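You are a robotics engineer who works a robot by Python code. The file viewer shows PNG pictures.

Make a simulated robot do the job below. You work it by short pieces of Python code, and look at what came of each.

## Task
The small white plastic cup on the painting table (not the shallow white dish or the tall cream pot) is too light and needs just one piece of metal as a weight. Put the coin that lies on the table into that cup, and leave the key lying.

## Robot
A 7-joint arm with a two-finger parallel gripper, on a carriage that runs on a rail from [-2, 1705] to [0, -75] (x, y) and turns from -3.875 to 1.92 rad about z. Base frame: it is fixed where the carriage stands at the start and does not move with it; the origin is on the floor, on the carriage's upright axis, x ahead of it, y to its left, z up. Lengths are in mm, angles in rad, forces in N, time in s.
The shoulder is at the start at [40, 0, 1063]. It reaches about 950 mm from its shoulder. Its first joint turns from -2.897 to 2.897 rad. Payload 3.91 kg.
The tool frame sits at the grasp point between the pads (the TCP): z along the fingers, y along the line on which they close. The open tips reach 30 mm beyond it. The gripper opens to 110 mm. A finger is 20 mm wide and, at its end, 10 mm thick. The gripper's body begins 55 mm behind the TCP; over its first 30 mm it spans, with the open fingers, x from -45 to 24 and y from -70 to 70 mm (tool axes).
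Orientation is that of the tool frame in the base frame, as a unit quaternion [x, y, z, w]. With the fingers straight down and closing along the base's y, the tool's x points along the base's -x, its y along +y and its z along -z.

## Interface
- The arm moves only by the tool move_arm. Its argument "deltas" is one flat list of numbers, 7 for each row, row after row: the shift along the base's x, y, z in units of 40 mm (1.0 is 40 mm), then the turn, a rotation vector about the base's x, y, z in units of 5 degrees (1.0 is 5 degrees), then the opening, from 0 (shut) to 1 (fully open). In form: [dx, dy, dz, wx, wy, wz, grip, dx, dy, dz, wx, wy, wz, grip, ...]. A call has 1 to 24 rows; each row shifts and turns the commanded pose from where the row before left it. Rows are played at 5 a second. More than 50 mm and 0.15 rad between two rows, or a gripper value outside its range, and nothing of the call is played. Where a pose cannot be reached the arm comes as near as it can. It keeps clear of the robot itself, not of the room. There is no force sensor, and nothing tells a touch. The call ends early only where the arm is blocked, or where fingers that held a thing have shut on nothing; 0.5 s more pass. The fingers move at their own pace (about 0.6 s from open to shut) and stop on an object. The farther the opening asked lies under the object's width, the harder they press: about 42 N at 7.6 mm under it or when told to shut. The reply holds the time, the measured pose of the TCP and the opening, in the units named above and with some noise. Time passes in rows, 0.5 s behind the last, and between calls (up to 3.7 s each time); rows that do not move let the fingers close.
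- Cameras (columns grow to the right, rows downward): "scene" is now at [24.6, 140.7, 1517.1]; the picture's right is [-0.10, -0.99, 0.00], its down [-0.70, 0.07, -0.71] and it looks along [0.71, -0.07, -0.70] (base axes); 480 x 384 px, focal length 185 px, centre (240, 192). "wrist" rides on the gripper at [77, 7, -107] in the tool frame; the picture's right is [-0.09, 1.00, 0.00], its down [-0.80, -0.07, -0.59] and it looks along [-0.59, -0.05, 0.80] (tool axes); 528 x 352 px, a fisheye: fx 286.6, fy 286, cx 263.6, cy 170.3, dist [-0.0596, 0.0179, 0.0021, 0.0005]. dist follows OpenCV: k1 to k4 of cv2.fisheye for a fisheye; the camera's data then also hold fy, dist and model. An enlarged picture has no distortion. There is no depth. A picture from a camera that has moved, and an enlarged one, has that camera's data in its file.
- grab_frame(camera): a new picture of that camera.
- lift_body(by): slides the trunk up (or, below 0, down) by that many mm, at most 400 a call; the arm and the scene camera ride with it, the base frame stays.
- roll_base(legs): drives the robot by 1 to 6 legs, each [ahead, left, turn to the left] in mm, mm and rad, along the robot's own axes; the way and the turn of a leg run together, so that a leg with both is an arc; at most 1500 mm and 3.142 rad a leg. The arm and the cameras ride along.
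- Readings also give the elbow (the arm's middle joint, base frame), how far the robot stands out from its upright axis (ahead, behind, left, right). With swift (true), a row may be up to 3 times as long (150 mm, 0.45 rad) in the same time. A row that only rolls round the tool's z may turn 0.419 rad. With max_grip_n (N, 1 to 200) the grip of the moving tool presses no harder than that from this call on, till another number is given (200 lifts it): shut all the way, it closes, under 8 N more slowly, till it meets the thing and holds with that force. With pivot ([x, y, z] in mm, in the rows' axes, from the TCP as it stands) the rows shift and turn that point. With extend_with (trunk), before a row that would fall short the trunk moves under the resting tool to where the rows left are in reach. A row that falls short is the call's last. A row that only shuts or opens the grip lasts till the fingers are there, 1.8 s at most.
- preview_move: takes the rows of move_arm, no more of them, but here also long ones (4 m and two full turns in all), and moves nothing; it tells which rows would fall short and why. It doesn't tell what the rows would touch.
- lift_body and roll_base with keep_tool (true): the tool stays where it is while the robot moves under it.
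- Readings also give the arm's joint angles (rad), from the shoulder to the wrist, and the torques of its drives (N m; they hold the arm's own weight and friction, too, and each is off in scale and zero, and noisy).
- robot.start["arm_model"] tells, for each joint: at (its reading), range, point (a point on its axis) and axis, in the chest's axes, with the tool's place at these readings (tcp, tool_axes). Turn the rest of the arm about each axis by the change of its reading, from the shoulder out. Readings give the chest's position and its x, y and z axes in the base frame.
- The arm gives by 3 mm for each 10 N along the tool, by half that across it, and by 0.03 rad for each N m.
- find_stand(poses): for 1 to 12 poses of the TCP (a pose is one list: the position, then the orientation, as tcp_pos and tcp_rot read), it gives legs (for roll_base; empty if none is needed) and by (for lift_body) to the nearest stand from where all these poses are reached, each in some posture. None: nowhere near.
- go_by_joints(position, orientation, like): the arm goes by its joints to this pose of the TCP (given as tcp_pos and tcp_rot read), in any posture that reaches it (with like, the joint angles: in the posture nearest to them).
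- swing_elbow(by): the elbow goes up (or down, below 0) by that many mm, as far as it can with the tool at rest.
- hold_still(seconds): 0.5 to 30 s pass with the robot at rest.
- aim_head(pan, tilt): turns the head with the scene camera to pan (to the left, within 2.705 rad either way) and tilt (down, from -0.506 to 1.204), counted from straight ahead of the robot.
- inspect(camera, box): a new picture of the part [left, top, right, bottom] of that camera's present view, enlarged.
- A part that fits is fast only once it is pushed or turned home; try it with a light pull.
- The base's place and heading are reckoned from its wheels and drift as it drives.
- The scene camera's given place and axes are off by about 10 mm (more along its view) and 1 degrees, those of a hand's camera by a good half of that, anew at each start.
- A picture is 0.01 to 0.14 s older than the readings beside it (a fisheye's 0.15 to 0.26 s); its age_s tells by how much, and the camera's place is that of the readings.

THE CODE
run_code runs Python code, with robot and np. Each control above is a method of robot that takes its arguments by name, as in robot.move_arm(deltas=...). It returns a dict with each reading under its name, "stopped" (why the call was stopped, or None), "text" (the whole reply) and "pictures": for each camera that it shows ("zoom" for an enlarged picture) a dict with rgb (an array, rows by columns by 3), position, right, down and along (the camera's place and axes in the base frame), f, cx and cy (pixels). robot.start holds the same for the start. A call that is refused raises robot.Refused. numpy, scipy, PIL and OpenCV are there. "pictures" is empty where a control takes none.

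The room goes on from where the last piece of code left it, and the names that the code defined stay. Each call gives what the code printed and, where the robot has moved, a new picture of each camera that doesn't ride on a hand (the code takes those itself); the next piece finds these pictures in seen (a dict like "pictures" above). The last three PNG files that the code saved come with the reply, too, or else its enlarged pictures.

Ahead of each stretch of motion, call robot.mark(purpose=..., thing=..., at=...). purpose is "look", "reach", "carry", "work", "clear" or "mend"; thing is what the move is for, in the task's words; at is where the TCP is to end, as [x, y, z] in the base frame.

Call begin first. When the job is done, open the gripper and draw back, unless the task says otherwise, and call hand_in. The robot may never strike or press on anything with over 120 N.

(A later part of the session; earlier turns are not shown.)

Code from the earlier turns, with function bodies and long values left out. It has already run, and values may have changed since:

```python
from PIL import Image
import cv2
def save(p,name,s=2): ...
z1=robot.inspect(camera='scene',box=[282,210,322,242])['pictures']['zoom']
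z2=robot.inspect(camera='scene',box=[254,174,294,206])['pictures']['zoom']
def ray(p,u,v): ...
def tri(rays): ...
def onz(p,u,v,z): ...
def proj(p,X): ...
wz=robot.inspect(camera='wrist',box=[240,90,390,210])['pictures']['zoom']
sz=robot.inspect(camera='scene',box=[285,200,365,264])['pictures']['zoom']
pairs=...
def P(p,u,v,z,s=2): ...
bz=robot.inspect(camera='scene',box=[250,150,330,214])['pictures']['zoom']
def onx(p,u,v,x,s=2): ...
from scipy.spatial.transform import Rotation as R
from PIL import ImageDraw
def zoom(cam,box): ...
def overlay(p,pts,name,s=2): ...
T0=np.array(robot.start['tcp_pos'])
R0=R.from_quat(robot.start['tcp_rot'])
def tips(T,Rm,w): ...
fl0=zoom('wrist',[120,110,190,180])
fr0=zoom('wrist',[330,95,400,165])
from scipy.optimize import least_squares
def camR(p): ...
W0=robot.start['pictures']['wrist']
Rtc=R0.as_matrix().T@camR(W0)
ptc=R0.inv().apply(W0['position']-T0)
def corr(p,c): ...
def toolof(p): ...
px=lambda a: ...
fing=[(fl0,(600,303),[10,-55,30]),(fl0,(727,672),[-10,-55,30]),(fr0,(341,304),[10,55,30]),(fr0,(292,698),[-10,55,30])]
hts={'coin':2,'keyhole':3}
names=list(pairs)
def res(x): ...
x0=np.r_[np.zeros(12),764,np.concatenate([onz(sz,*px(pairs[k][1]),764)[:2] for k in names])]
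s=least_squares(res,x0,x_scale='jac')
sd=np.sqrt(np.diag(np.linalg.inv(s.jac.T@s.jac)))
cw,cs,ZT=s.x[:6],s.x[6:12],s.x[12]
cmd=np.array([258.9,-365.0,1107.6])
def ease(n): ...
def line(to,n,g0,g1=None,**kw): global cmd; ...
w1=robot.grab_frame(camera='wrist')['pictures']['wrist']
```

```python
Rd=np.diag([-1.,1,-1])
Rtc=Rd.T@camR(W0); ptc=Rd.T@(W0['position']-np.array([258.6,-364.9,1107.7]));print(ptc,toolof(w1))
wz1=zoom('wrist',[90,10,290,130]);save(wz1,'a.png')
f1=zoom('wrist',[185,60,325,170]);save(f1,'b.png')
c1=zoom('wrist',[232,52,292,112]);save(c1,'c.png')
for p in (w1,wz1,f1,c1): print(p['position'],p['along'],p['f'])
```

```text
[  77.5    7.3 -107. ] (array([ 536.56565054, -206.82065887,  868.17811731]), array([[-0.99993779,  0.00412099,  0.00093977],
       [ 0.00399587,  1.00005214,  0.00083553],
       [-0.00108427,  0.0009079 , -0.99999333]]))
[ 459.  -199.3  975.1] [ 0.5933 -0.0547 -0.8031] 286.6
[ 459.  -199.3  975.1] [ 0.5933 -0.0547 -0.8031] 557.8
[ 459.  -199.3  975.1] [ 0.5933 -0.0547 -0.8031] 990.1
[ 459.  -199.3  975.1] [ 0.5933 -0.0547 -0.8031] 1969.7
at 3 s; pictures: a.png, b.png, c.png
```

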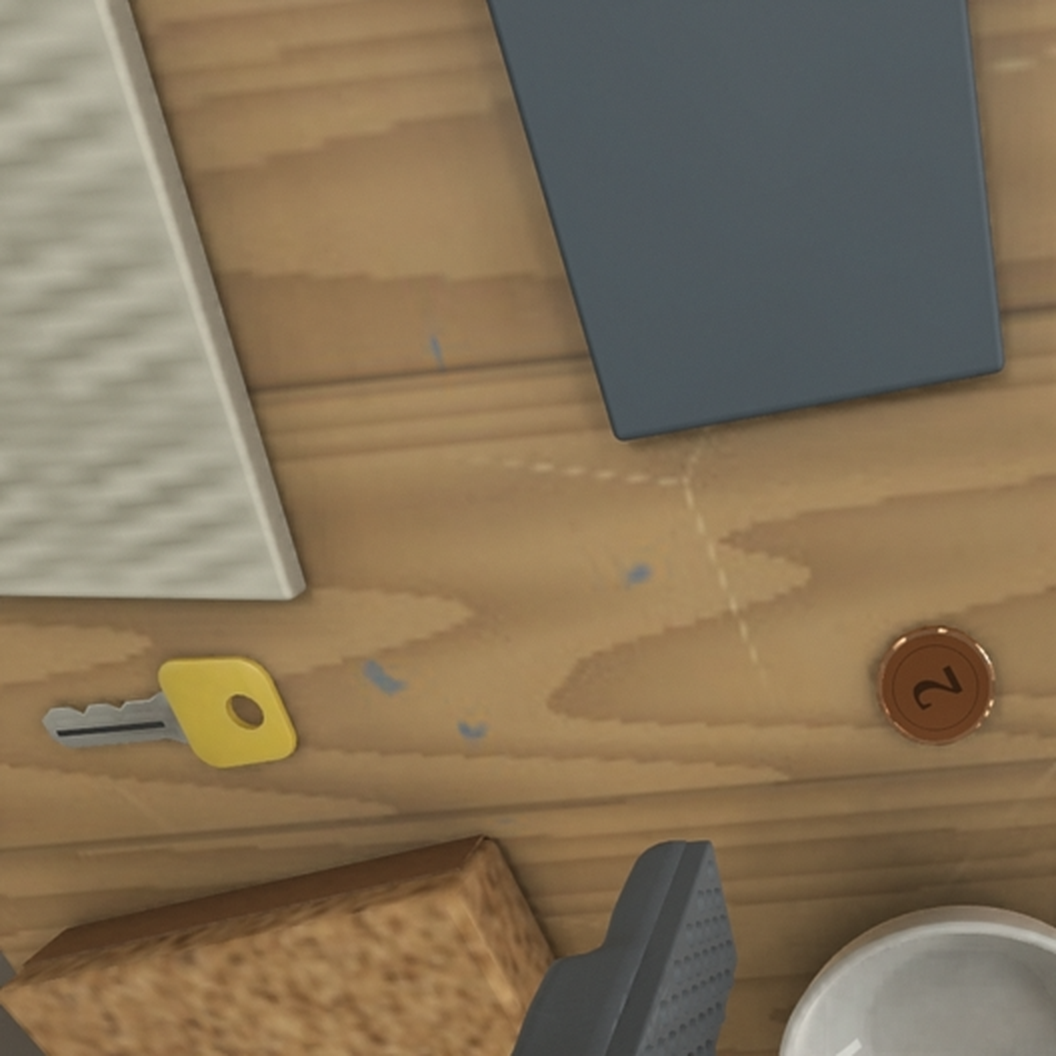

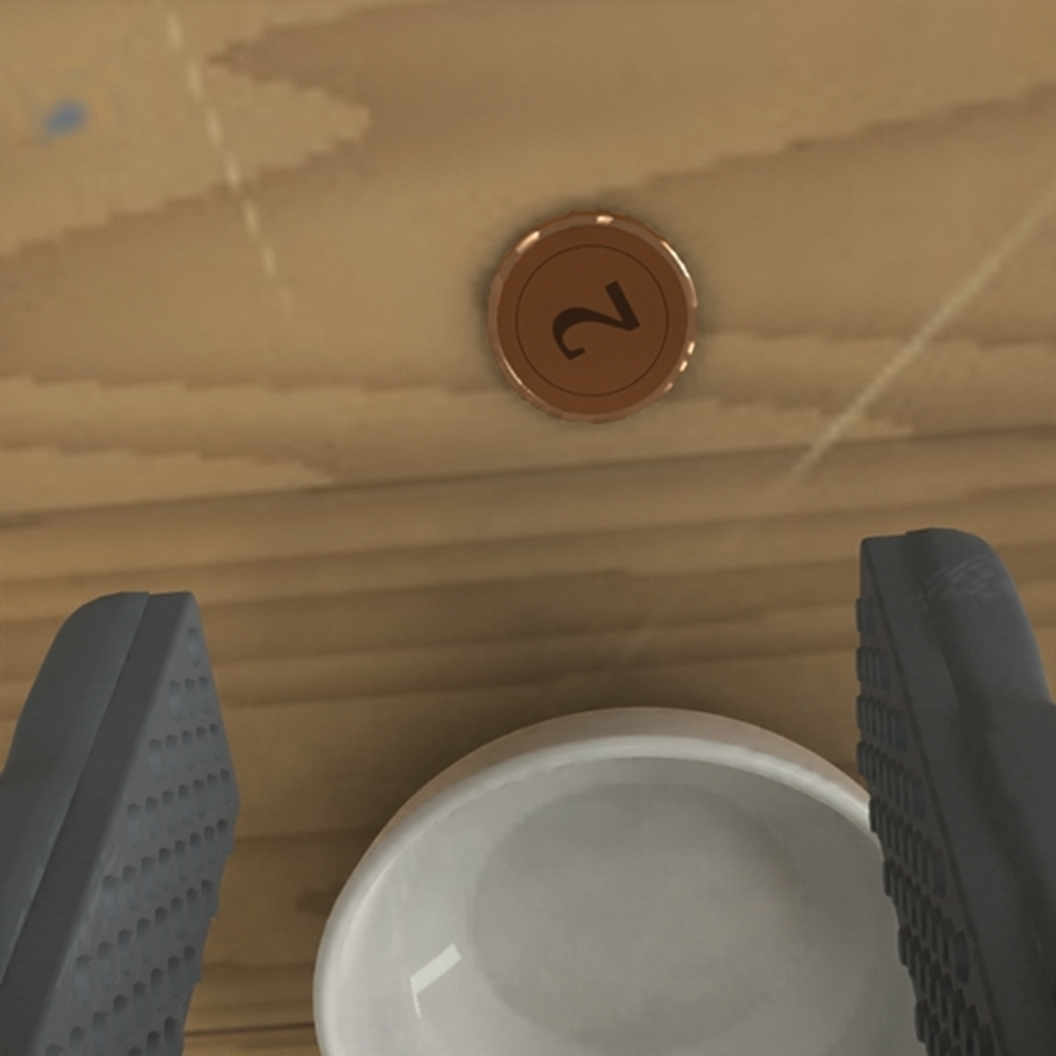

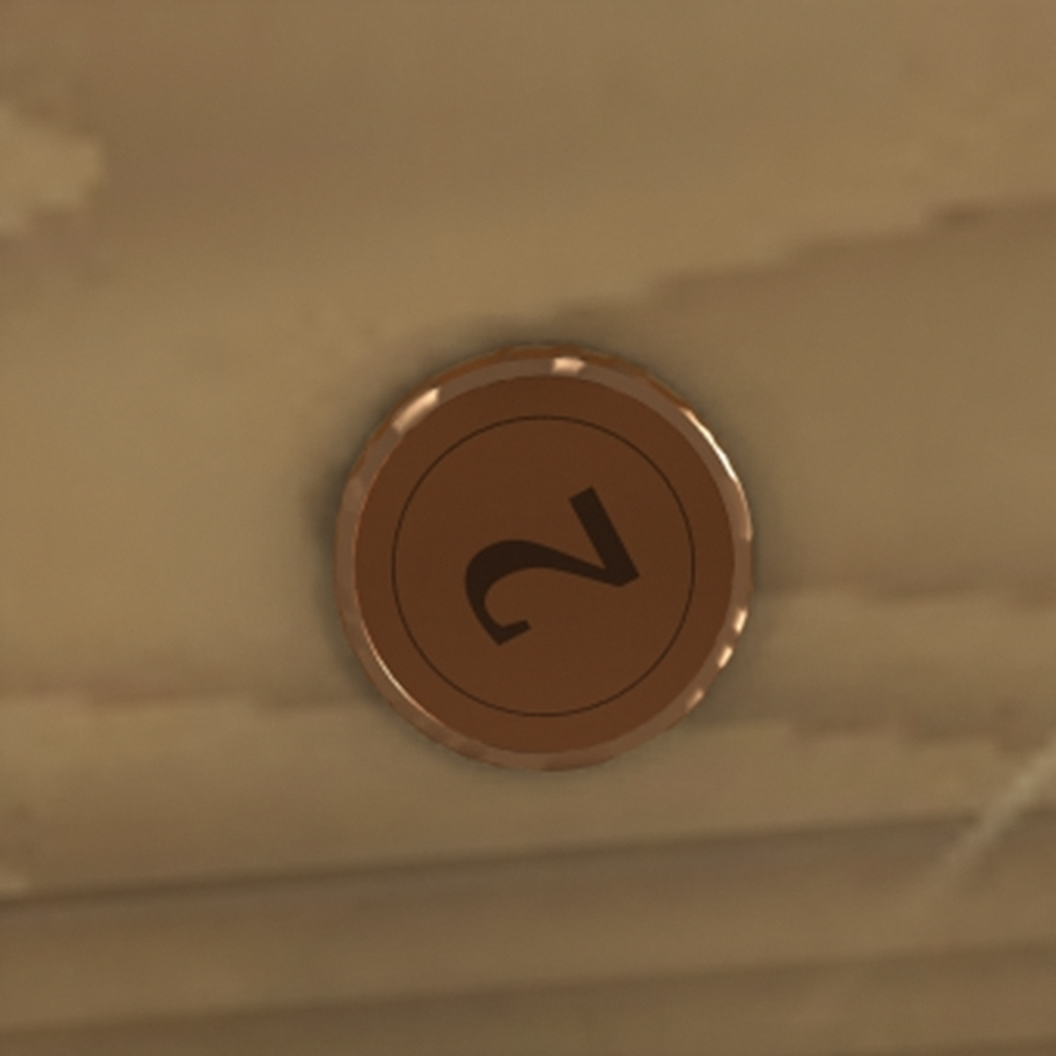

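```python
obs=[]
for k,(a,b) in pairs.items(): obs+=[(k,'w0',wz,a,.7),(k,'s',sz,b,.7)]
for k,a in {'coin':(937,687),'keyhole':(245,711),'spot1':(637,574),'spot2':(383,678),'spot3':(472,732),'spot6':(435,348),'scr':(686,482)}.items(): obs.append((k,'w1',wz1,a,.8))
obs.append(('coin','w1',c1,(543.5,566),1))
fing=fing[:4]+[(f1,(192,591),[10,-25,30]),(f1,(241,802),[-10,-25,30]),(f1,(862,538),[10,25,30])]
def fit():
    views=sorted({o[1] for o in obs if o[1]!='s'});nm=list(dict.fromkeys(o[0] for o in obs));n=len(nm)
    def res(x):
        cw,cs,zt=x[:6],x[6:12],x[12];r=list(cw[:3]/5)+list(cw[3:]/.009)+list(cs[:3]/[8,8,14])+list(cs[3:]/.015)
        V={v:x[13+2*n+6*i:19+2*n+6*i] for i,v in enumerate(views)}
        for v in V.values(): r+=list(v[:3]/.4)+list(v[3:]/.0015)
        fo=x[-3:];r+=list(fo/[.4,.4,.3])
        for p,uv,X in fing:
            T,Rt=toolof(p);X=np.array(X,float);r+=list((proj(corr(p,cw),T+Rt@(X+np.sign(X)*fo))-px(uv))/(p['f']/800))
        for k,v,p,uv,sg in obs:
            i=nm.index(k);X=np.r_[x[13+2*i:15+2*i],zt+hts.get(k,0)]
            r+=list((proj(corr(p,cs if v=='s' else cw+V[v]),X)-px(uv))/sg)
        return np.array(r)
    first={}
    for o in obs: first.setdefault(o[0],onz(o[2],*px(o[3]),752)[:2])
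    x0=np.r_[np.zeros(12),752,np.concatenate([first[k] for k in nm]),np.zeros(6*len(views)+3)]
    s=least_squares(res,x0,x_scale='jac');sd=np.sqrt(np.diag(np.linalg.inv(s.jac.T@s.jac)))
    print(s.x[:15].round(4),sd[:15].round(4),s.x[13+2*n:].round(4),'max res',abs(s.fun).max(),sep='\n')
    return s.x
x=fit();cw,cs,ZT=x[:6],x[6:12],x[12];coin=x[13:15]
q=[P(corr(c1,cw),u,v,ZT+1.5) for u,v in[(334,562),(753,562)]];print('dia',np.linalg.norm(q[0]-q[1]))
print('dish near edge',P(corr(f1,cw),640,735,ZT+28))
```

```text
[   2.6145    3.2587   -0.8703    0.0041    0.011    -0.001    -5.0899    1.4081    7.1456   -0.0005   -0.0184   -0.0076  745.9766  539.2971
 -202.204 ]
[0.4359 0.526  0.7311 0.003  0.0025 0.0016 4.7493 5.4607 4.3408 0.0055 0.0052 0.0039 1.379  0.8576 0.6135]
[ 0.0563 -0.0984 -0.0134  0.0006  0.0006  0.0002 -0.0686  0.101   0.0072 -0.0004 -0.0004 -0.0005 -0.2769  0.6323  0.0058]
max res
1.5806740347851167
dia 24.639263782874266
dish near edge [ 580.05477343 -200.02864902  773.97657374]
at 3 s; pictures: none, as the robot has not moved
```

```python
robot.mark(purpose='reach',thing='coin',at=[539.4,-202.3,776.5])
r2=line([539.5,-202.3,788],6,.45,.36)
w2=robot.grab_frame(camera='wrist')['pictures']['wrist'];print(toolof(w2))
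wz2=zoom('wrist',[40,50,290,190]);save(wz2,'a.png')
f2=zoom('wrist',[205,90,305,170]);save(f2,'b.png')
save(w2,'c.png')
```

```text
time: 4.6
tcp_pos: [539.3, -201.7, 786.6]
tcp_rot: [0.002, 1.0, 0.001, 0.0]
gripper_width: 40.2
joint angles: [0.374, 0.874, -0.017, 1.71, 0.028, 0.559, -0.403]
joint torques: [1.05, -29.43, 0.35, -6.65, -0.04, -0.21, -0.15]
elbow: [332.8, -114.7, 1279.0]
joints allow a turn about the tool's z of: [4.189, -3.316]
trunk travel left (down, up): [-508.0, 82.0]
robot x, y, heading: [2.1, -2.1, -0.0]
stands out: [597.0, 209.0, 1915.0, 285.0]
chest position: [-0.6, 0.3, 1063.0]
chest axes: [[1.0, 0.0, 0.0], [0.0, 1.0, 0.0], [0.0, 0.0, 1.0]]
head pan, tilt: [-0.101, 0.775]
(array([ 539.55942754, -202.24892421,  787.28644267]), array([[-0.99992691,  0.00301829, -0.00012032],
       [ 0.00305648,  1.00006879,  0.00176126],
       [ 0.00014053,  0.00181943, -0.99990079]]))
at 5 s; pictures: scene, a.png, b.png, c.png
```

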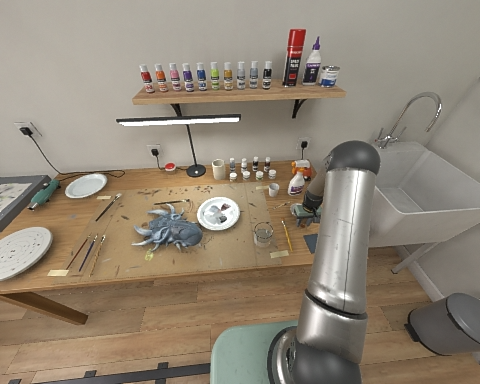

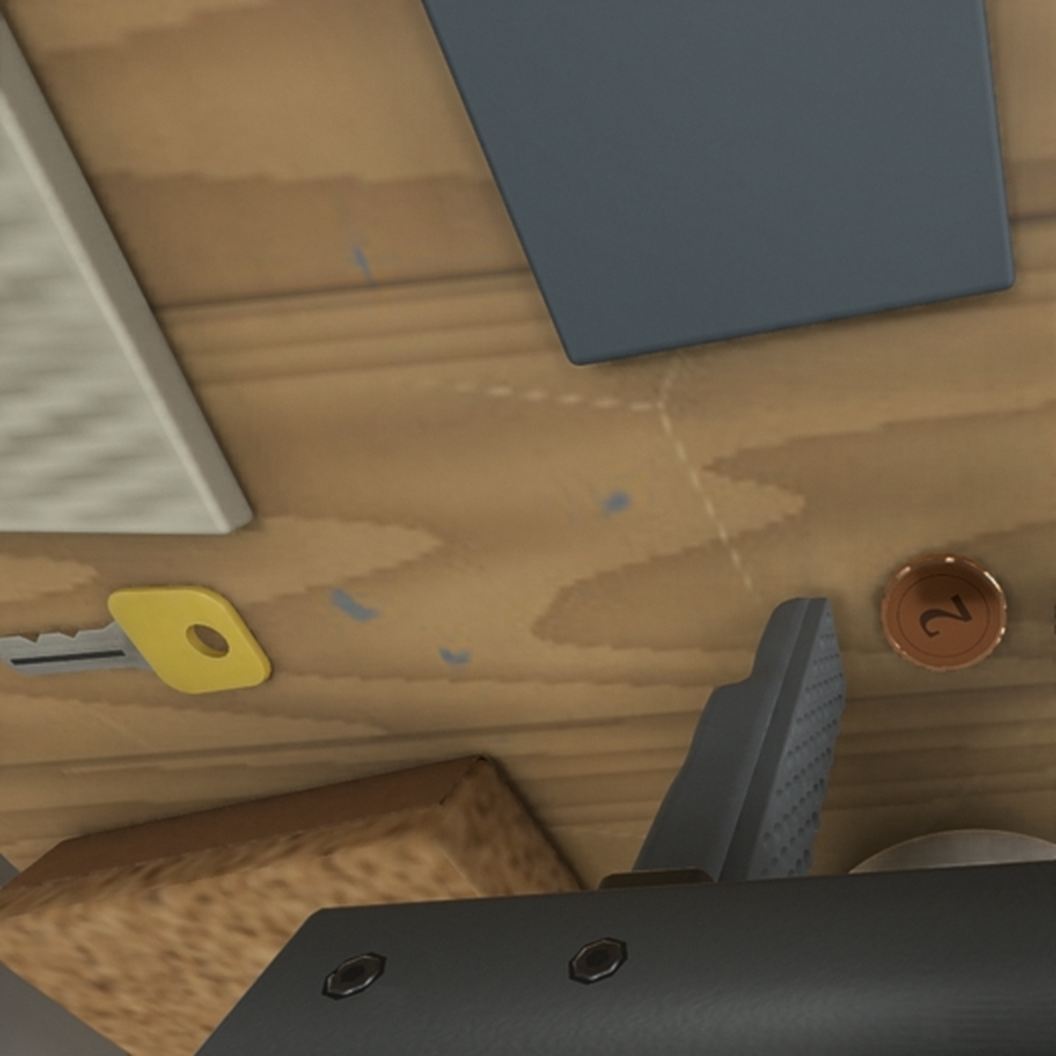

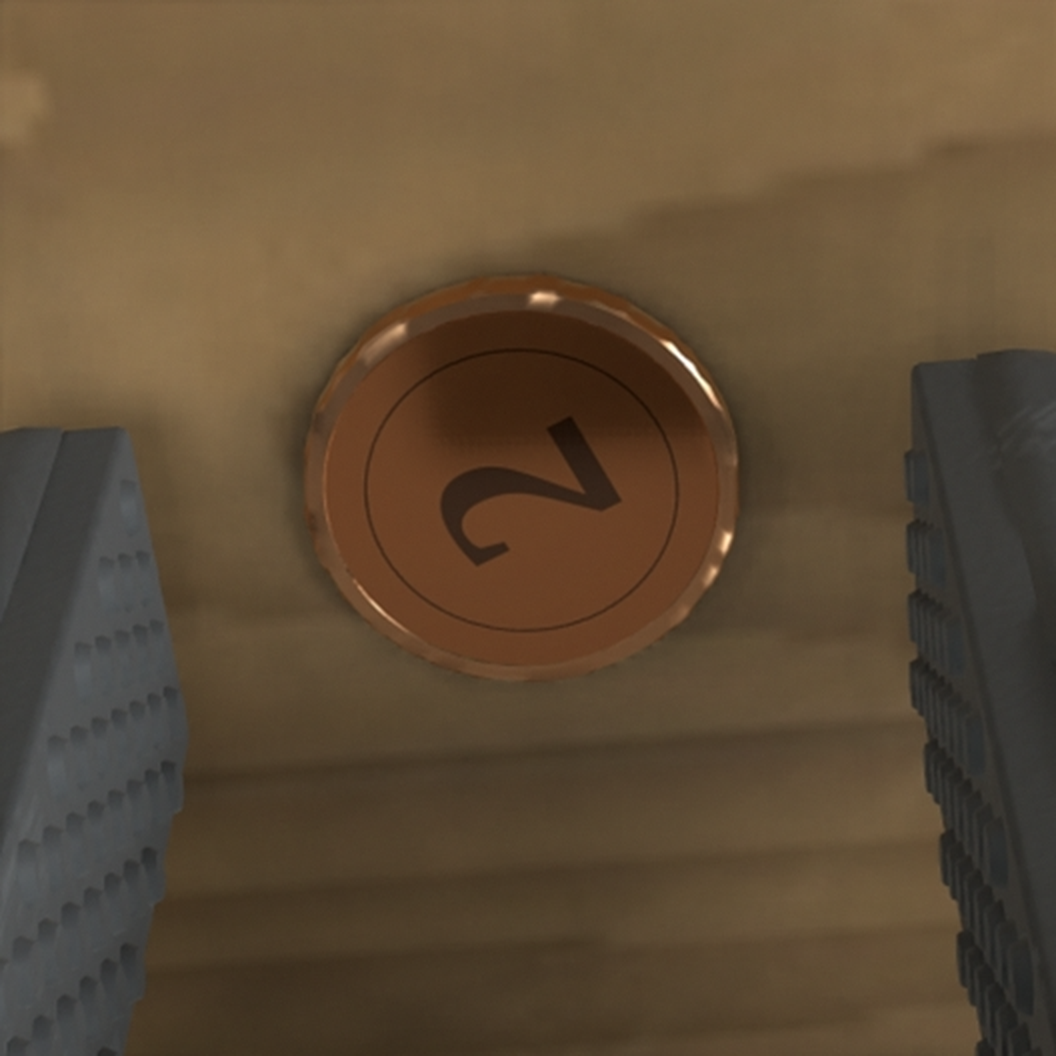

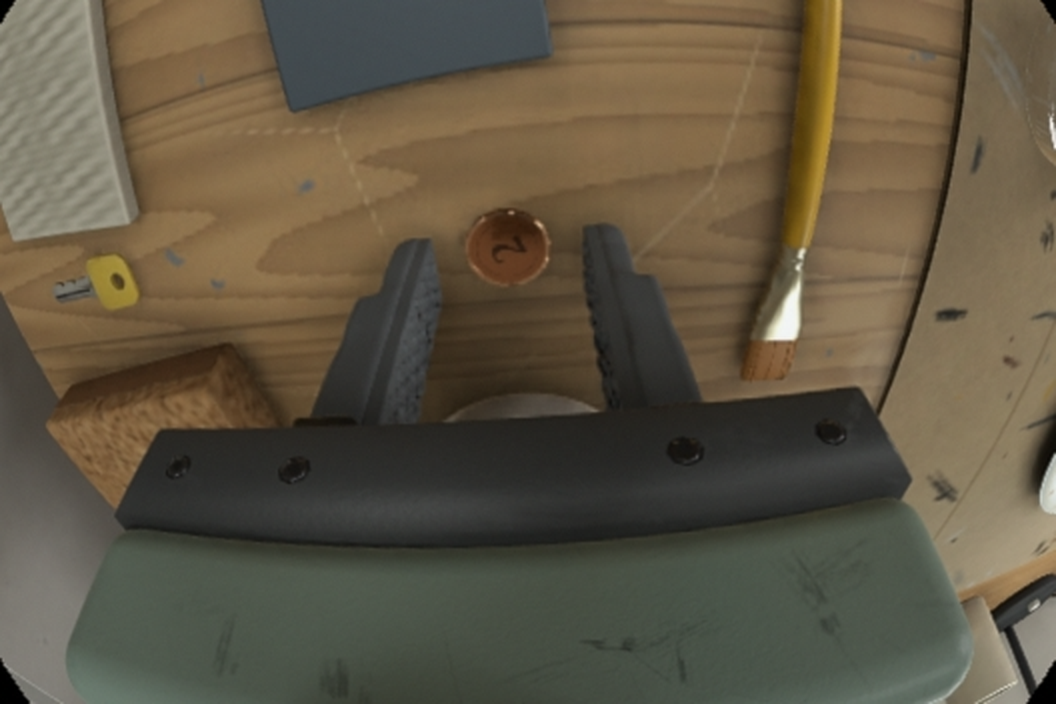

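```python
for k,a in {'keyhole':(207,641),'spot1':(615,502),'spot2':(354,606),'spot3':(455,657),'spot6':(361,261),'scr':(661,406)}.items(): obs.append((k,'w2',wz2,a,.8))
obs.append(('coin','w2',f2,(521.5,492),.8))
fing+=[(f2,(124,427),[10,-20.1,30]),(f2,(191,735),[-10,-20.1,30]),(f2,(913,364),[10,20.1,30])]
x=fit();cw,cs,ZT=x[:6],x[6:12],x[12];coin=x[13:15]
# ring scale between the two views
for z in (745,747,749,751,753):
    a=[P(corr(c1,cw),u,v,z) for u,v in[(393.5,566),(693.5,566)]];b=[P(corr(f2,cw),u,v,z) for u,v in[(365.5,490),(678,490)]]
    print(z,np.linalg.norm(a[0]-a[1]).round(3),np.linalg.norm(b[0]-b[1]).round(3),np.mean(a,0).round(2),np.mean(b,0).round(2))
```

```text
[   2.812     2.9508   -0.8848    0.002     0.0098   -0.0013   -3.6013    1.467     8.0608    0.0002   -0.0187   -0.0078  747.4055  539.231
 -202.7997]
[0.3468 0.4395 0.6238 0.0024 0.002  0.0015 4.6642 5.4221 4.2375 0.0055 0.0051 0.0039 0.9853 0.5834 0.3694]
[ 0.1334 -0.0922  0.0083  0.0006  0.0011  0.0003 -0.3263  0.308  -0.2064 -0.0008 -0.0013 -0.0008  0.1842 -0.2124  0.1918  0.0003  0.0004 -0.
 -0.2901  0.6257  0.0049]
max res
1.5643572794994276
745 17.841 18.216 [ 540.33 -202.23  745.  ] [ 541.64 -203.38  745.  ]
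747 17.687 17.976 [ 539.65 -202.18  747.  ] [ 540.62 -203.24  747.  ]
749 17.534 17.736 [ 538.97 -202.14  749.  ] [ 539.6  -203.09  749.  ]
751 17.381 17.496 [ 538.28 -202.09  751.  ] [ 538.58 -202.94  751.  ]
753 17.227 17.256 [ 537.6  -202.04  753.  ] [ 537.56 -202.8   753.  ]
at 5 s; pictures: none, as the robot has not moved
```

```python
def projN(p,X):
    q=X-p['position'];c=np.stack([q@p['right'],q@p['down'],q@p['along']],-1)
    a,b=c[...,0]/c[...,2],c[...,1]/c[...,2]
    if p.get('model')=='fisheye':
        r=np.hypot(a,b)+1e-12;t=np.arctan(r);k=p['dist'];td=t*(1+k[0]*t**2+k[1]*t**4+k[2]*t**6+k[3]*t**8);a=a*td/r;b=b*td/r
    return p['cx']+p['f']*a,p['cy']+p.get('fy',p['f'])*b
def gray(p):
    g=np.log(cv2.cvtColor(p['rgb'],cv2.COLOR_RGB2GRAY).astype(np.float32)+5);return g
def patch(p,g,c,h,st=.25):
    a=np.arange(-h,h+1e-6,st);X,Y=np.meshgrid(c[0]+a,c[1]+a,indexing='ij')
    u,v=projN(p,np.stack([X,Y,np.full_like(X,ZT)],-1))
    if u.min()<1 or v.min()<1 or u.max()>g.shape[1]-2 or v.max()>g.shape[0]-2: return None
    im=cv2.remap(g,u.astype(np.float32),v.astype(np.float32),cv2.INTER_CUBIC)
    return cv2.GaussianBlur(im,(0,0),2.5)-cv2.GaussianBlur(im,(0,0),10)
def match(pa,pb,c):
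    A,B=corr(pa,cw),corr(pb,cw);a=patch(A,gray(pa),c,14);b=patch(B,gray(pb),c,14)
    if a is None or b is None: return
    m=cv2.matchTemplate(b,a[16:-16,16:-16],cv2.TM_CCOEFF_NORMED);i,j=np.unravel_index(m.argmax(),m.shape)
    if m.max()<.88 or min(i,j)<2 or max(i,j)>30: return
    H=np.array([[m[i+1,j]+m[i-1,j]-2*m[i,j],(m[i+1,j+1]+m[i-1,j-1]-m[i+1,j-1]-m[i-1,j+1])/4],[0,m[i,j+1]+m[i,j-1]-2*m[i,j]]]);H[1,0]=H[0,1]
    if np.linalg.eigvalsh(-H).min()<.006: return
    d=np.array([i-16,j-16])-np.linalg.solve(H,[(m[i+1,j]-m[i-1,j])/2,(m[i,j+1]-m[i,j-1])/2])
    return proj(A,np.r_[c,ZT]),proj(B,np.r_[c+d*.25,ZT]),d*.25,m.max()
obs_keep=list(obs);cnt=0
for X in range(465,570,16):
  for Y in range(-330,-85,16):
    c=np.array([X,Y],float)
    if X<500 and -275<Y<-175: continue
    if abs(X-539)<28 and abs(Y+202)<45: continue
    if abs(Y+115)<20 or (X<515 and Y<-305): continue
    for pa,pb,sg in((wz1,wz2,.4),(w1,w2,.3)):
        m=match(pa,pb,c)
        if m:
            k=f'g{X}_{Y}';obs+=[(k,'w1',pa,(m[0]+.25)*2,sg),(k,'w2',pb,(m[1]+.25)*2,sg)];m0=match(pa,wz,c)
            if m0: obs.append((k,'w0',wz,(m0[1]+.25)*2,.5))
            print(c,m[2].round(2),round(m[3],2),sg,None if not m0 else m0[2].round(2));break
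x=fit()
```

```text
[ 497. -282.] [ 0.34 -1.47] 0.98 0.4 [ 0.79 -1.74]
[ 497. -138.] [ 0.41 -0.46] 0.97 0.3 None
[ 513. -298.] [ 0.54 -1.62] 0.99 0.4 [ 1.02 -1.87]
[ 513. -282.] [ 0.52 -1.55] 0.98 0.4 None
[ 513. -266.] [ 0.46 -1.37] 0.99 0.4 [ 0.95 -1.71]
[ 513. -250.] [ 0.46 -1.26] 0.99 0.4 [ 0.93 -1.64]
[ 513. -138.] [ 0.44 -0.45] 0.98 0.3 None
[ 529. -330.] [ 0.7  -2.19] 0.98 0.4 [ 1.34 -1.21]
[ 529. -314.] [ 0.63 -1.77] 0.99 0.4 [ 1.11 -2.03]
[ 529. -298.] [ 0.61 -1.7 ] 0.98 0.4 [ 1.09 -1.96]
[ 529. -282.] [ 0.69 -1.55] 0.99 0.4 [ 1.12 -1.83]
[ 529. -266.] [ 0.59 -1.48] 0.98 0.4 [ 1.06 -1.74]
[ 529. -250.] [ 0.49 -1.27] 0.97 0.4 [ 0.96 -1.63]
[ 529. -154.] [ 0.55 -0.4 ] 0.96 0.3 None
[ 529. -138.] [ 0.59 -0.46] 0.96 0.3 None
[ 545. -330.] [ 0.79 -2.18] 0.98 0.4 [ 1.6  -0.95]
[ 545. -298.] [ 0.79 -1.65] 0.98 0.4 [ 1.25 -1.88]
[ 561. -298.] [ 1.02 -2.41] 0.94 0.4 None
[   2.5205    3.2756   -0.8666    0.004     0.0115   -0.0006   -2.7238    1.2978    8.002     0.0001   -0.0195   -0.007   747.7893  538.8495
 -202.6311]
[0.3123 0.4179 0.6234 0.0023 0.0018 0.0015 4.6396 5.405  4.1458 0.0054 0.0051 0.0038 0.9113 0.5545 0.3601]
[ 0.1069  0.0176  0.0336  0.      0.0007  0.0008 -0.3213  0.2972 -0.3606 -0.0008 -0.0012 -0.0007  0.2071 -0.3118  0.3208  0.001   0.0008 -0.0001
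 -0.3013  0.6293  0.0057]
max res
2.3375111596217266
at 5 s; pictures: none, as the robot has not moved
```

```python
cw,cs,ZT=x[:6],x[6:12],x[12];coin=x[13:15]
robot.mark(purpose='reach',thing='coin',at=[538.9,-202.7,778.2])
r3=line([538.9,-202.7,778.2],3,.32,.31)
w3=robot.grab_frame(camera='wrist')['pictures']['wrist'];print(toolof(w3))
f3=zoom('wrist',[205,90,305,170]);save(f3,'b.png')
sc3=zoom('scene',[282,205,322,237]);save(sc3,'a.png')
```

```text
time: 5.4
tcp_pos: [539.2, -201.5, 779.0]
tcp_rot: [0.002, 1.0, 0.0, 0.0]
gripper_width: 34.8
joint angles: [0.372, 0.89, -0.017, 1.703, 0.028, 0.548, -0.403]
joint torques: [0.31, -27.82, 0.13, -6.09, -0.09, -0.47, -0.1]
elbow: [338.3, -115.1, 1274.0]
joints allow a turn about the tool's z of: [4.189, -3.316]
trunk travel left (down, up): [-508.0, 82.0]
robot x, y, heading: [2.1, -2.1, -0.0]
stands out: [597.0, 209.0, 1915.0, 285.0]
chest position: [-0.8, 0.4, 1063.1]
chest axes: [[1.0, 0.0, 0.0002], [0.0, 1.0, -0.0001], [-0.0002, 0.0001, 1.0]]
head pan, tilt: [-0.101, 0.775]
(array([ 540.10602364, -202.20803809,  779.74682977]), array([[-0.99991174,  0.00372264, -0.00056038],
       [ 0.00369683,  0.99992421,  0.00259732],
       [ 0.00049669,  0.00255375, -0.99996294]]))
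at 5 s; pictures: scene, b.png, a.png
```

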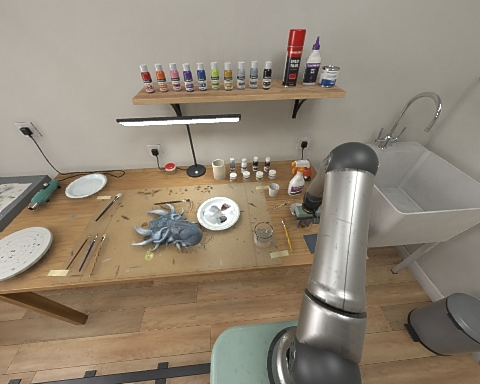

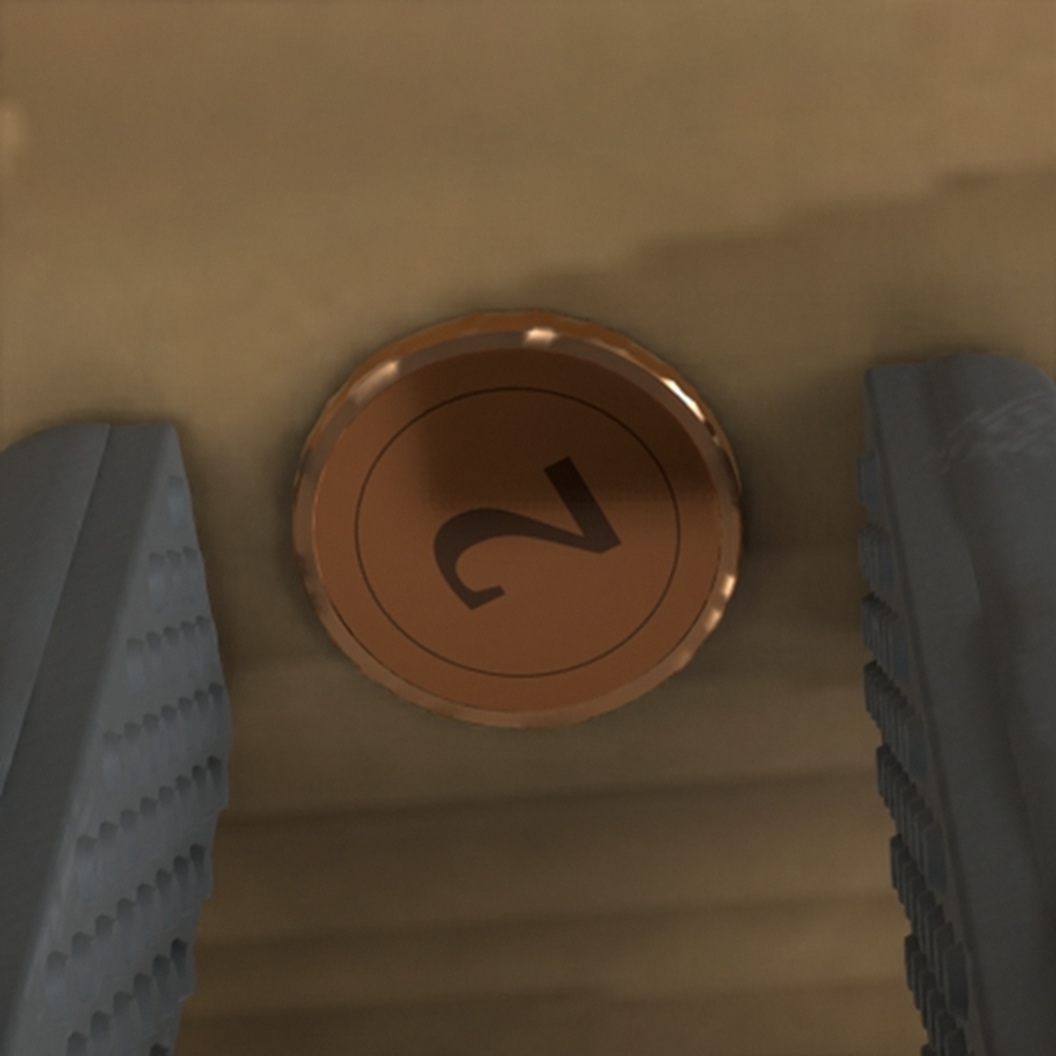

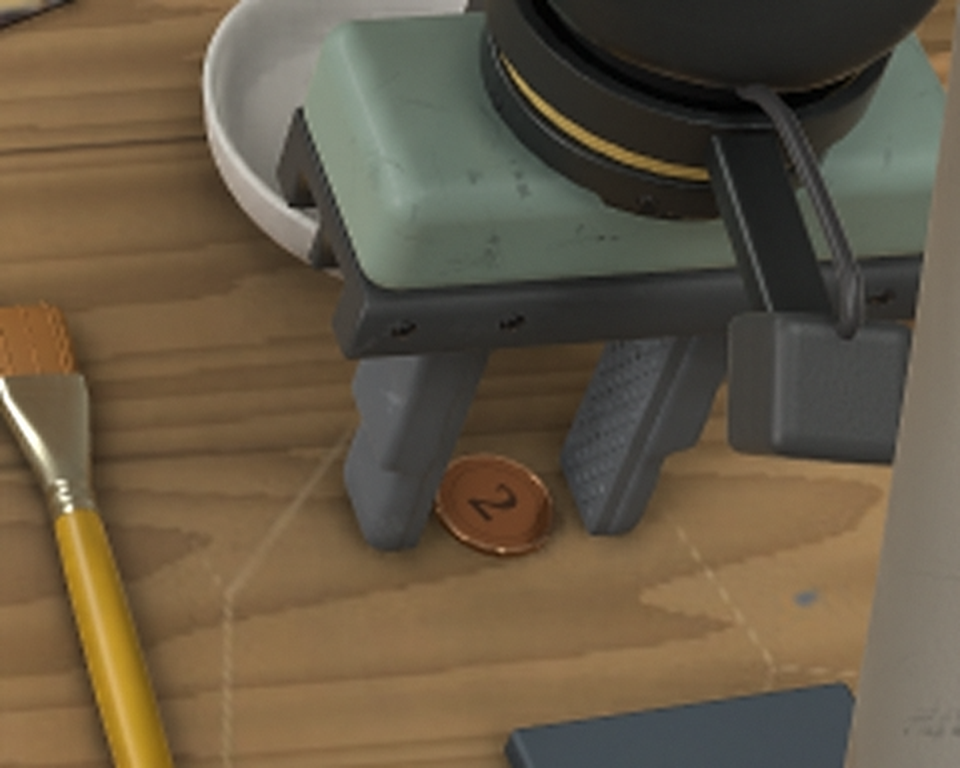

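```python
r4=robot.move_arm(deltas=[0,0,0,0,0,0,0],max_grip_n=18);print(r4['text'])
f4=zoom('wrist',[205,90,305,170]);save(f4,'b.png');print(toolof(f4))
sc4=zoom('scene',[282,205,322,237]);save(sc4,'a.png')
```

```text
time: 6.4
tcp_pos: [538.9, -201.4, 779.0]
tcp_rot: [-0.001, 1.0, 0.0, 0.0]
gripper_width: 23.3
joint angles: [0.374, 0.89, -0.017, 1.705, 0.024, 0.548, -0.407]
joint torques: [0.71, -28.05, 0.27, -5.62, -0.04, -0.22, -0.07]
elbow: [336.3, -118.0, 1273.6]
joints allow a turn about the tool's z of: [4.189, -3.316]
trunk travel left (down, up): [-508.0, 82.0]
robot x, y, heading: [2.1, -2.1, -0.0]
stands out: [597.0, 209.0, 1915.0, 285.0]
chest position: [-0.7, 0.3, 1063.0]
chest axes: [[1.0, 0.0, 0.0001], [0.0, 1.0, 0.0], [-0.0001, 0.0, 1.0]]
head pan, tilt: [-0.101, 0.775]
(array([ 539.21396735, -202.81649233,  780.41315675]), array([[-0.99988272, -0.00199749,  0.0000792 ],
       [-0.00203931,  0.99991968,  0.00023247],
       [-0.00007692,  0.00019392, -0.99991952]]))
at 6 s; pictures: scene, b.png, a.png
```

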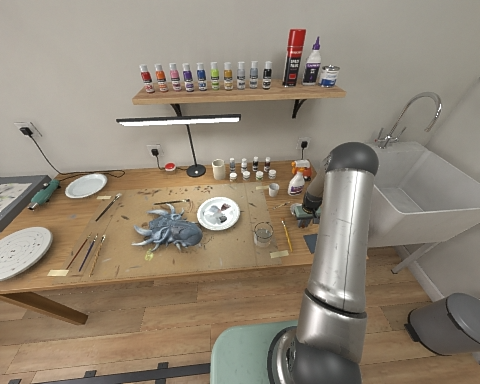

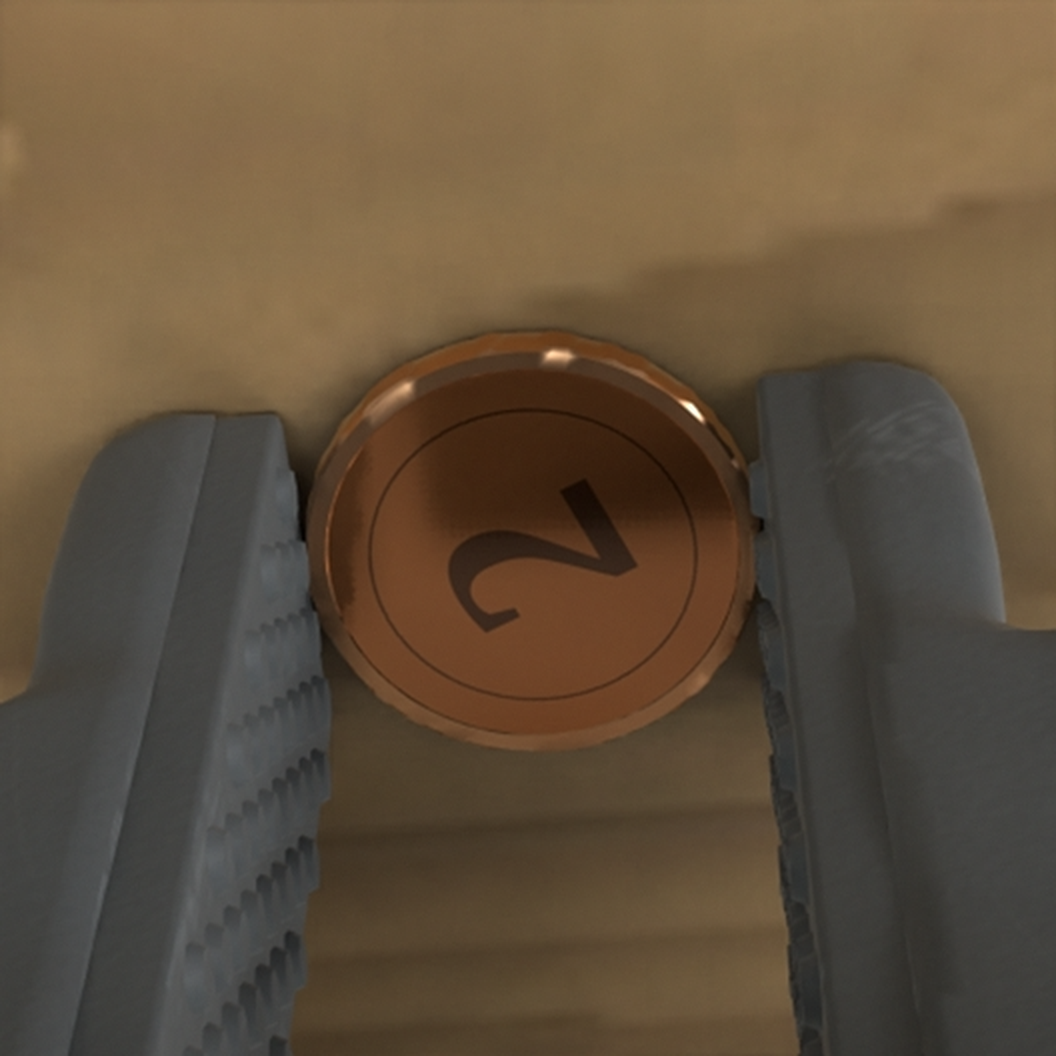

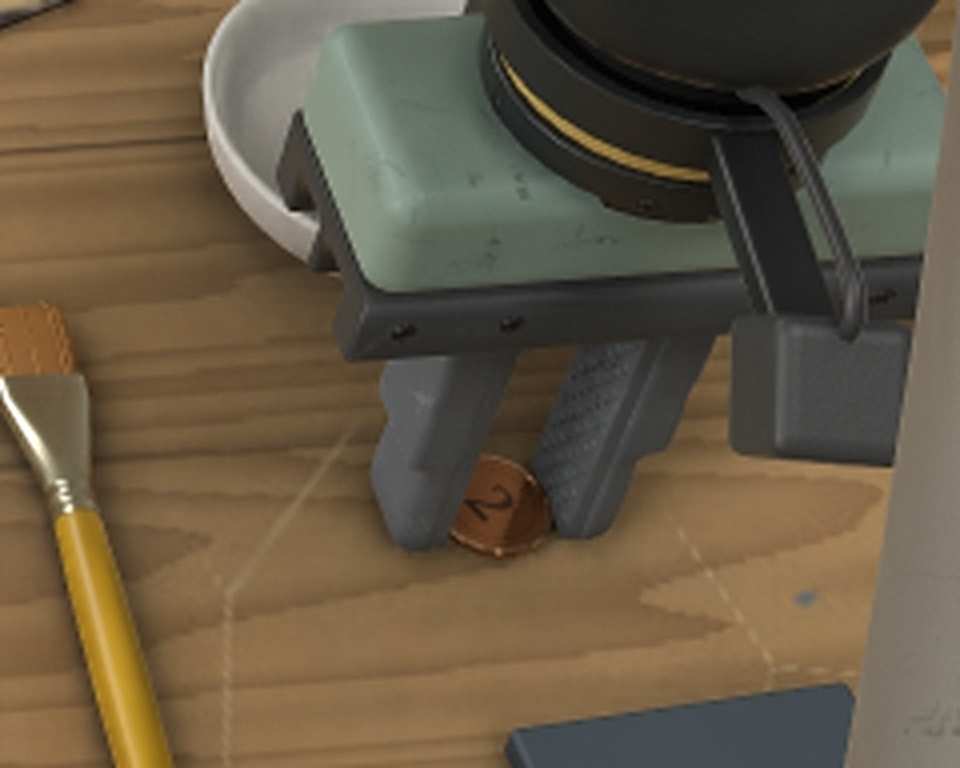

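```python
ZT=749.5
S2=corr(z2,cs);SB=corr(bz,cs)
print('coin by scene',P(corr(z1,cs),495,384,ZT+2))
rim=[(359,298),(609,315),(470,221),(500,390),(385,248),(575,255),(400,360),(580,367)]
bot=[(465,548),(400,534),(520,532),(372,510),(543,505)]
def rc(y): return [np.linalg.norm(P(S2,u,v,y[2])[:2]-y[:2])-y[3] for u,v in rim]+[np.linalg.norm(P(S2,u,v,ZT)[:2]-y[:2])-y[4] for u,v in bot]
sc=least_squares(rc,[770,-105,810,28,22]);print(sc.x.round(1),sc.fun.round(1));cup=sc.x
print('bottle base',[P(SB,u,v,ZT).round(0) for u,v in[(455,510),(500,548),(560,542),(615,518)]])
noz=[]
for X in (745,765,785):
    noz+=[onx(SB,503,168,X),onx(SB,510,265,X)]
    print(X,'nozzle',noz[-2].round(0),'trigger',noz[-1].round(0),'neck',onx(SB,612,235,X).round(0))
Rend=R.from_euler('z',-40,degrees=True)*R.from_euler('y',-20,degrees=True)
Rt=Rend.as_matrix()@Rd;print(Rt.round(3))
tipEnd=np.r_[cup[:2],cup[2]+3]
for n_ in noz: print('in tool',(Rt.T@(n_-tipEnd)+[0,0,30]).round(0))
tip0=cmd+[0,0,-30];hover=np.r_[cup[:2],cup[2]]-Rt[:,2]*45
def bez(Pts,t):
    Pts=[np.array(p,float) for p in Pts]
    while len(Pts)>1: Pts=[a*(1-t)+b*t for a,b in zip(Pts,Pts[1:])]
    return Pts[0]
n=14;e=ease(n);rv=Rend.as_rotvec()
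ctrl=[tip0,tip0+[0,0,130],hover+[-90,-15,30],hover]
fr=np.clip((e-.08)/.82,0,1)
poses=[bez(ctrl,t)-R.from_rotvec(rv*f).apply([0,0,-30]) for t,f in zip(e,fr)]
rows=[]
for i in range(n): rows+=list((poses[i+1]-poses[i])/40)+list(np.degrees(rv*(fr[i+1]-fr[i]))/5)+[0]
rows=[float(a) for a in rows]
print(np.round([bez(ctrl,t) for t in e]),np.reshape(rows,(-1,7)).round(2))
print(robot.preview_move(deltas=rows+list(Rt[:,2]*45/40)+[0,0,0,0])['text'])
```

```text
coin by scene [ 537.34095527 -201.99883001  751.5       ]
[ 771.2 -103.1  809.    28.9   21.9] [-0.2  0.1  0.1  0.2 -0.5  0.3 -0.2  0.2 -0.4  0.5 -0.5  0.5 -0. ]
bottle base [array([ 777., -193.,  750.]), array([ 750., -208.,  750.]), array([ 751., -238.,  750.]), array([ 765., -269.,  750.])]
745 nozzle [ 745. -164.  978.] trigger [ 745. -177.  927.] neck [ 745. -218.  940.]
765 nozzle [ 765. -173.  963.] trigger [ 765. -186.  911.] neck [ 765. -228.  924.]
785 nozzle [ 785. -182.  948.] trigger [ 785. -195.  895.] neck [ 785. -238.  908.]
[[-0.72   0.643  0.262]
 [ 0.604  0.766 -0.22 ]
 [-0.342  0.    -0.94 ]]
in tool [ -75.  -64. -119.]
in tool [-65. -74. -69.]
in tool [-89. -58. -98.]
in tool [-80. -68. -46.]
in tool [-104.  -51.  -77.]
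in tool [-94. -62. -24.]
[[ 539. -203.  748.]
 [ 539. -203.  754.]
 [ 540. -202.  769.]
 [ 544. -199.  789.]
 [ 553. -193.  811.]
 [ 568. -183.  832.]
 [ 589. -169.  848.]
 [ 615. -154.  860.]
 [ 645. -137.  866.]
 [ 675. -122.  867.]
 [ 702. -110.  865.]
 [ 726. -102.  860.]
 [ 744.  -96.  856.]
 [ 755.  -94.  853.]
 [ 759.  -93.  851.]] [[ 0.    0.    0.14 -0.   -0.   -0.    0.  ]
 [ 0.03  0.02  0.37 -0.   -0.   -0.    0.  ]
 [ 0.09  0.08  0.51 -0.06 -0.18 -0.37  0.  ]
 [ 0.2   0.16  0.55 -0.14 -0.38 -0.77  0.  ]
 [ 0.35  0.26  0.51 -0.16 -0.44 -0.9   0.  ]
 [ 0.5   0.36  0.41 -0.17 -0.48 -0.99  0.  ]
 [ 0.63  0.42  0.28 -0.18 -0.5  -1.03  0.  ]
 [ 0.71  0.43  0.14 -0.18 -0.5  -1.03  0.  ]
 [ 0.72  0.4   0.02 -0.17 -0.48 -0.99  0.  ]
 [ 0.68  0.33 -0.06 -0.16 -0.44 -0.9   0.  ]
 [ 0.58  0.24 -0.11 -0.14 -0.38 -0.77  0.  ]
 [ 0.45  0.13 -0.11 -0.03 -0.08 -0.17  0.  ]
 [ 0.28  0.06 -0.08 -0.   -0.   -0.    0.  ]
 [ 0.1   0.02 -0.03 -0.   -0.   -0.    0.  ]]
every row is in reach
at 6 s; pictures: scene
```

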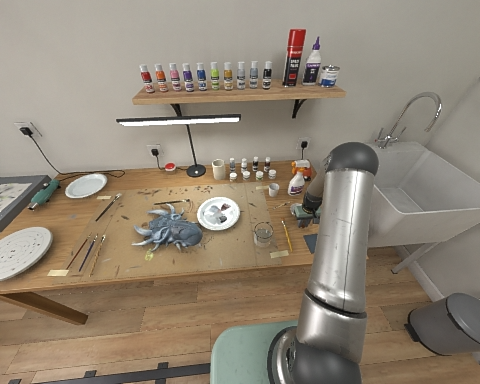

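```python
cupc=cup[:3]+[1.5,-.7,0]
Rend=R.from_euler('z',-48,degrees=True)*R.from_euler('y',-20,degrees=True)
Rt=Rend.as_matrix()@Rd;rv=Rend.as_rotvec()
for n_ in noz: print('in tool',(Rt.T@(n_-cupc)+[0,0,30]).round(0))
hover=cupc-Rt[:,2]*40
ctrl=[tip0,tip0+[0,0,130],hover+[-90,-10,30],hover]
poses=[bez(ctrl,t)-R.from_rotvec(rv*f).apply([0,0,-30]) for t,f in zip(e,fr)]
rows=[]
for i in range(n): rows+=list((poses[i+1]-poses[i])/40)+list(np.degrees(rv*(fr[i+1]-fr[i]))/5)+[0]
rows=[float(a) for a in rows]
pv=robot.preview_move(deltas=rows+list(Rt[:,2]*45/40)+[0,0,0,0])['text'];print(pv)
if 'every row is in reach' in pv:
    robot.mark(purpose='carry',thing='coin',at=[float(a) for a in (cupc-Rt[:,2]*30).round(1)])
    r5=robot.move_arm(deltas=rows);cmd=poses[-1];print(cmd,r5['text'])
    w5=robot.grab_frame(camera='wrist')['pictures']['wrist'];save(w5,'a.png')
    f5=zoom('wrist',[185,50,325,190]);save(f5,'b.png');print(toolof(f5))
    sc5=zoom('scene',[245,155,305,203]);save(sc5,'c.png')
```

```text
in tool [ -83.  -61. -120.]
in tool [-74. -70. -69.]
in tool [-96. -52. -99.]
in tool [-88. -61. -47.]
in tool [-110.  -43.  -78.]
in tool [-101.  -52.  -24.]
every row is in reach
[756.64563303 -86.01939433 874.78467369] time: 9.5
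tcp_pos: [756.7, -85.6, 874.6]
tcp_rot: [0.4, 0.9, -0.069, 0.159]
gripper_width: 23.3
joint angles: [-0.159, 1.066, -0.419, 1.103, 0.161, 0.77, 0.728]
joint torques: [0.77, -36.2, -2.08, -8.39, -0.19, -0.62, -0.17]
elbow: [386.6, 40.5, 1217.7]
joints allow a turn about the tool's z of: [2.618, -4.363]
trunk travel left (down, up): [-508.0, 82.0]
robot x, y, heading: [2.1, -2.1, -0.0]
stands out: [800.0, 209.0, 1915.0, 285.0]
chest position: [-0.5, 0.3, 1063.0]
chest axes: [[1.0, 0.0, -0.0001], [0.0, 1.0, 0.0], [0.0001, 0.0, 1.0]]
head pan, tilt: [-0.101, 0.775]
(array([756.08456978, -85.48352951, 875.26716399]), array([[-0.63154103,  0.74064897,  0.22941007],
       [ 0.69690141,  0.67193736, -0.25017316],
       [-0.33953955,  0.00182403, -0.94050313]]))
at 10 s; pictures: scene, a.png, b.png, c.png
```

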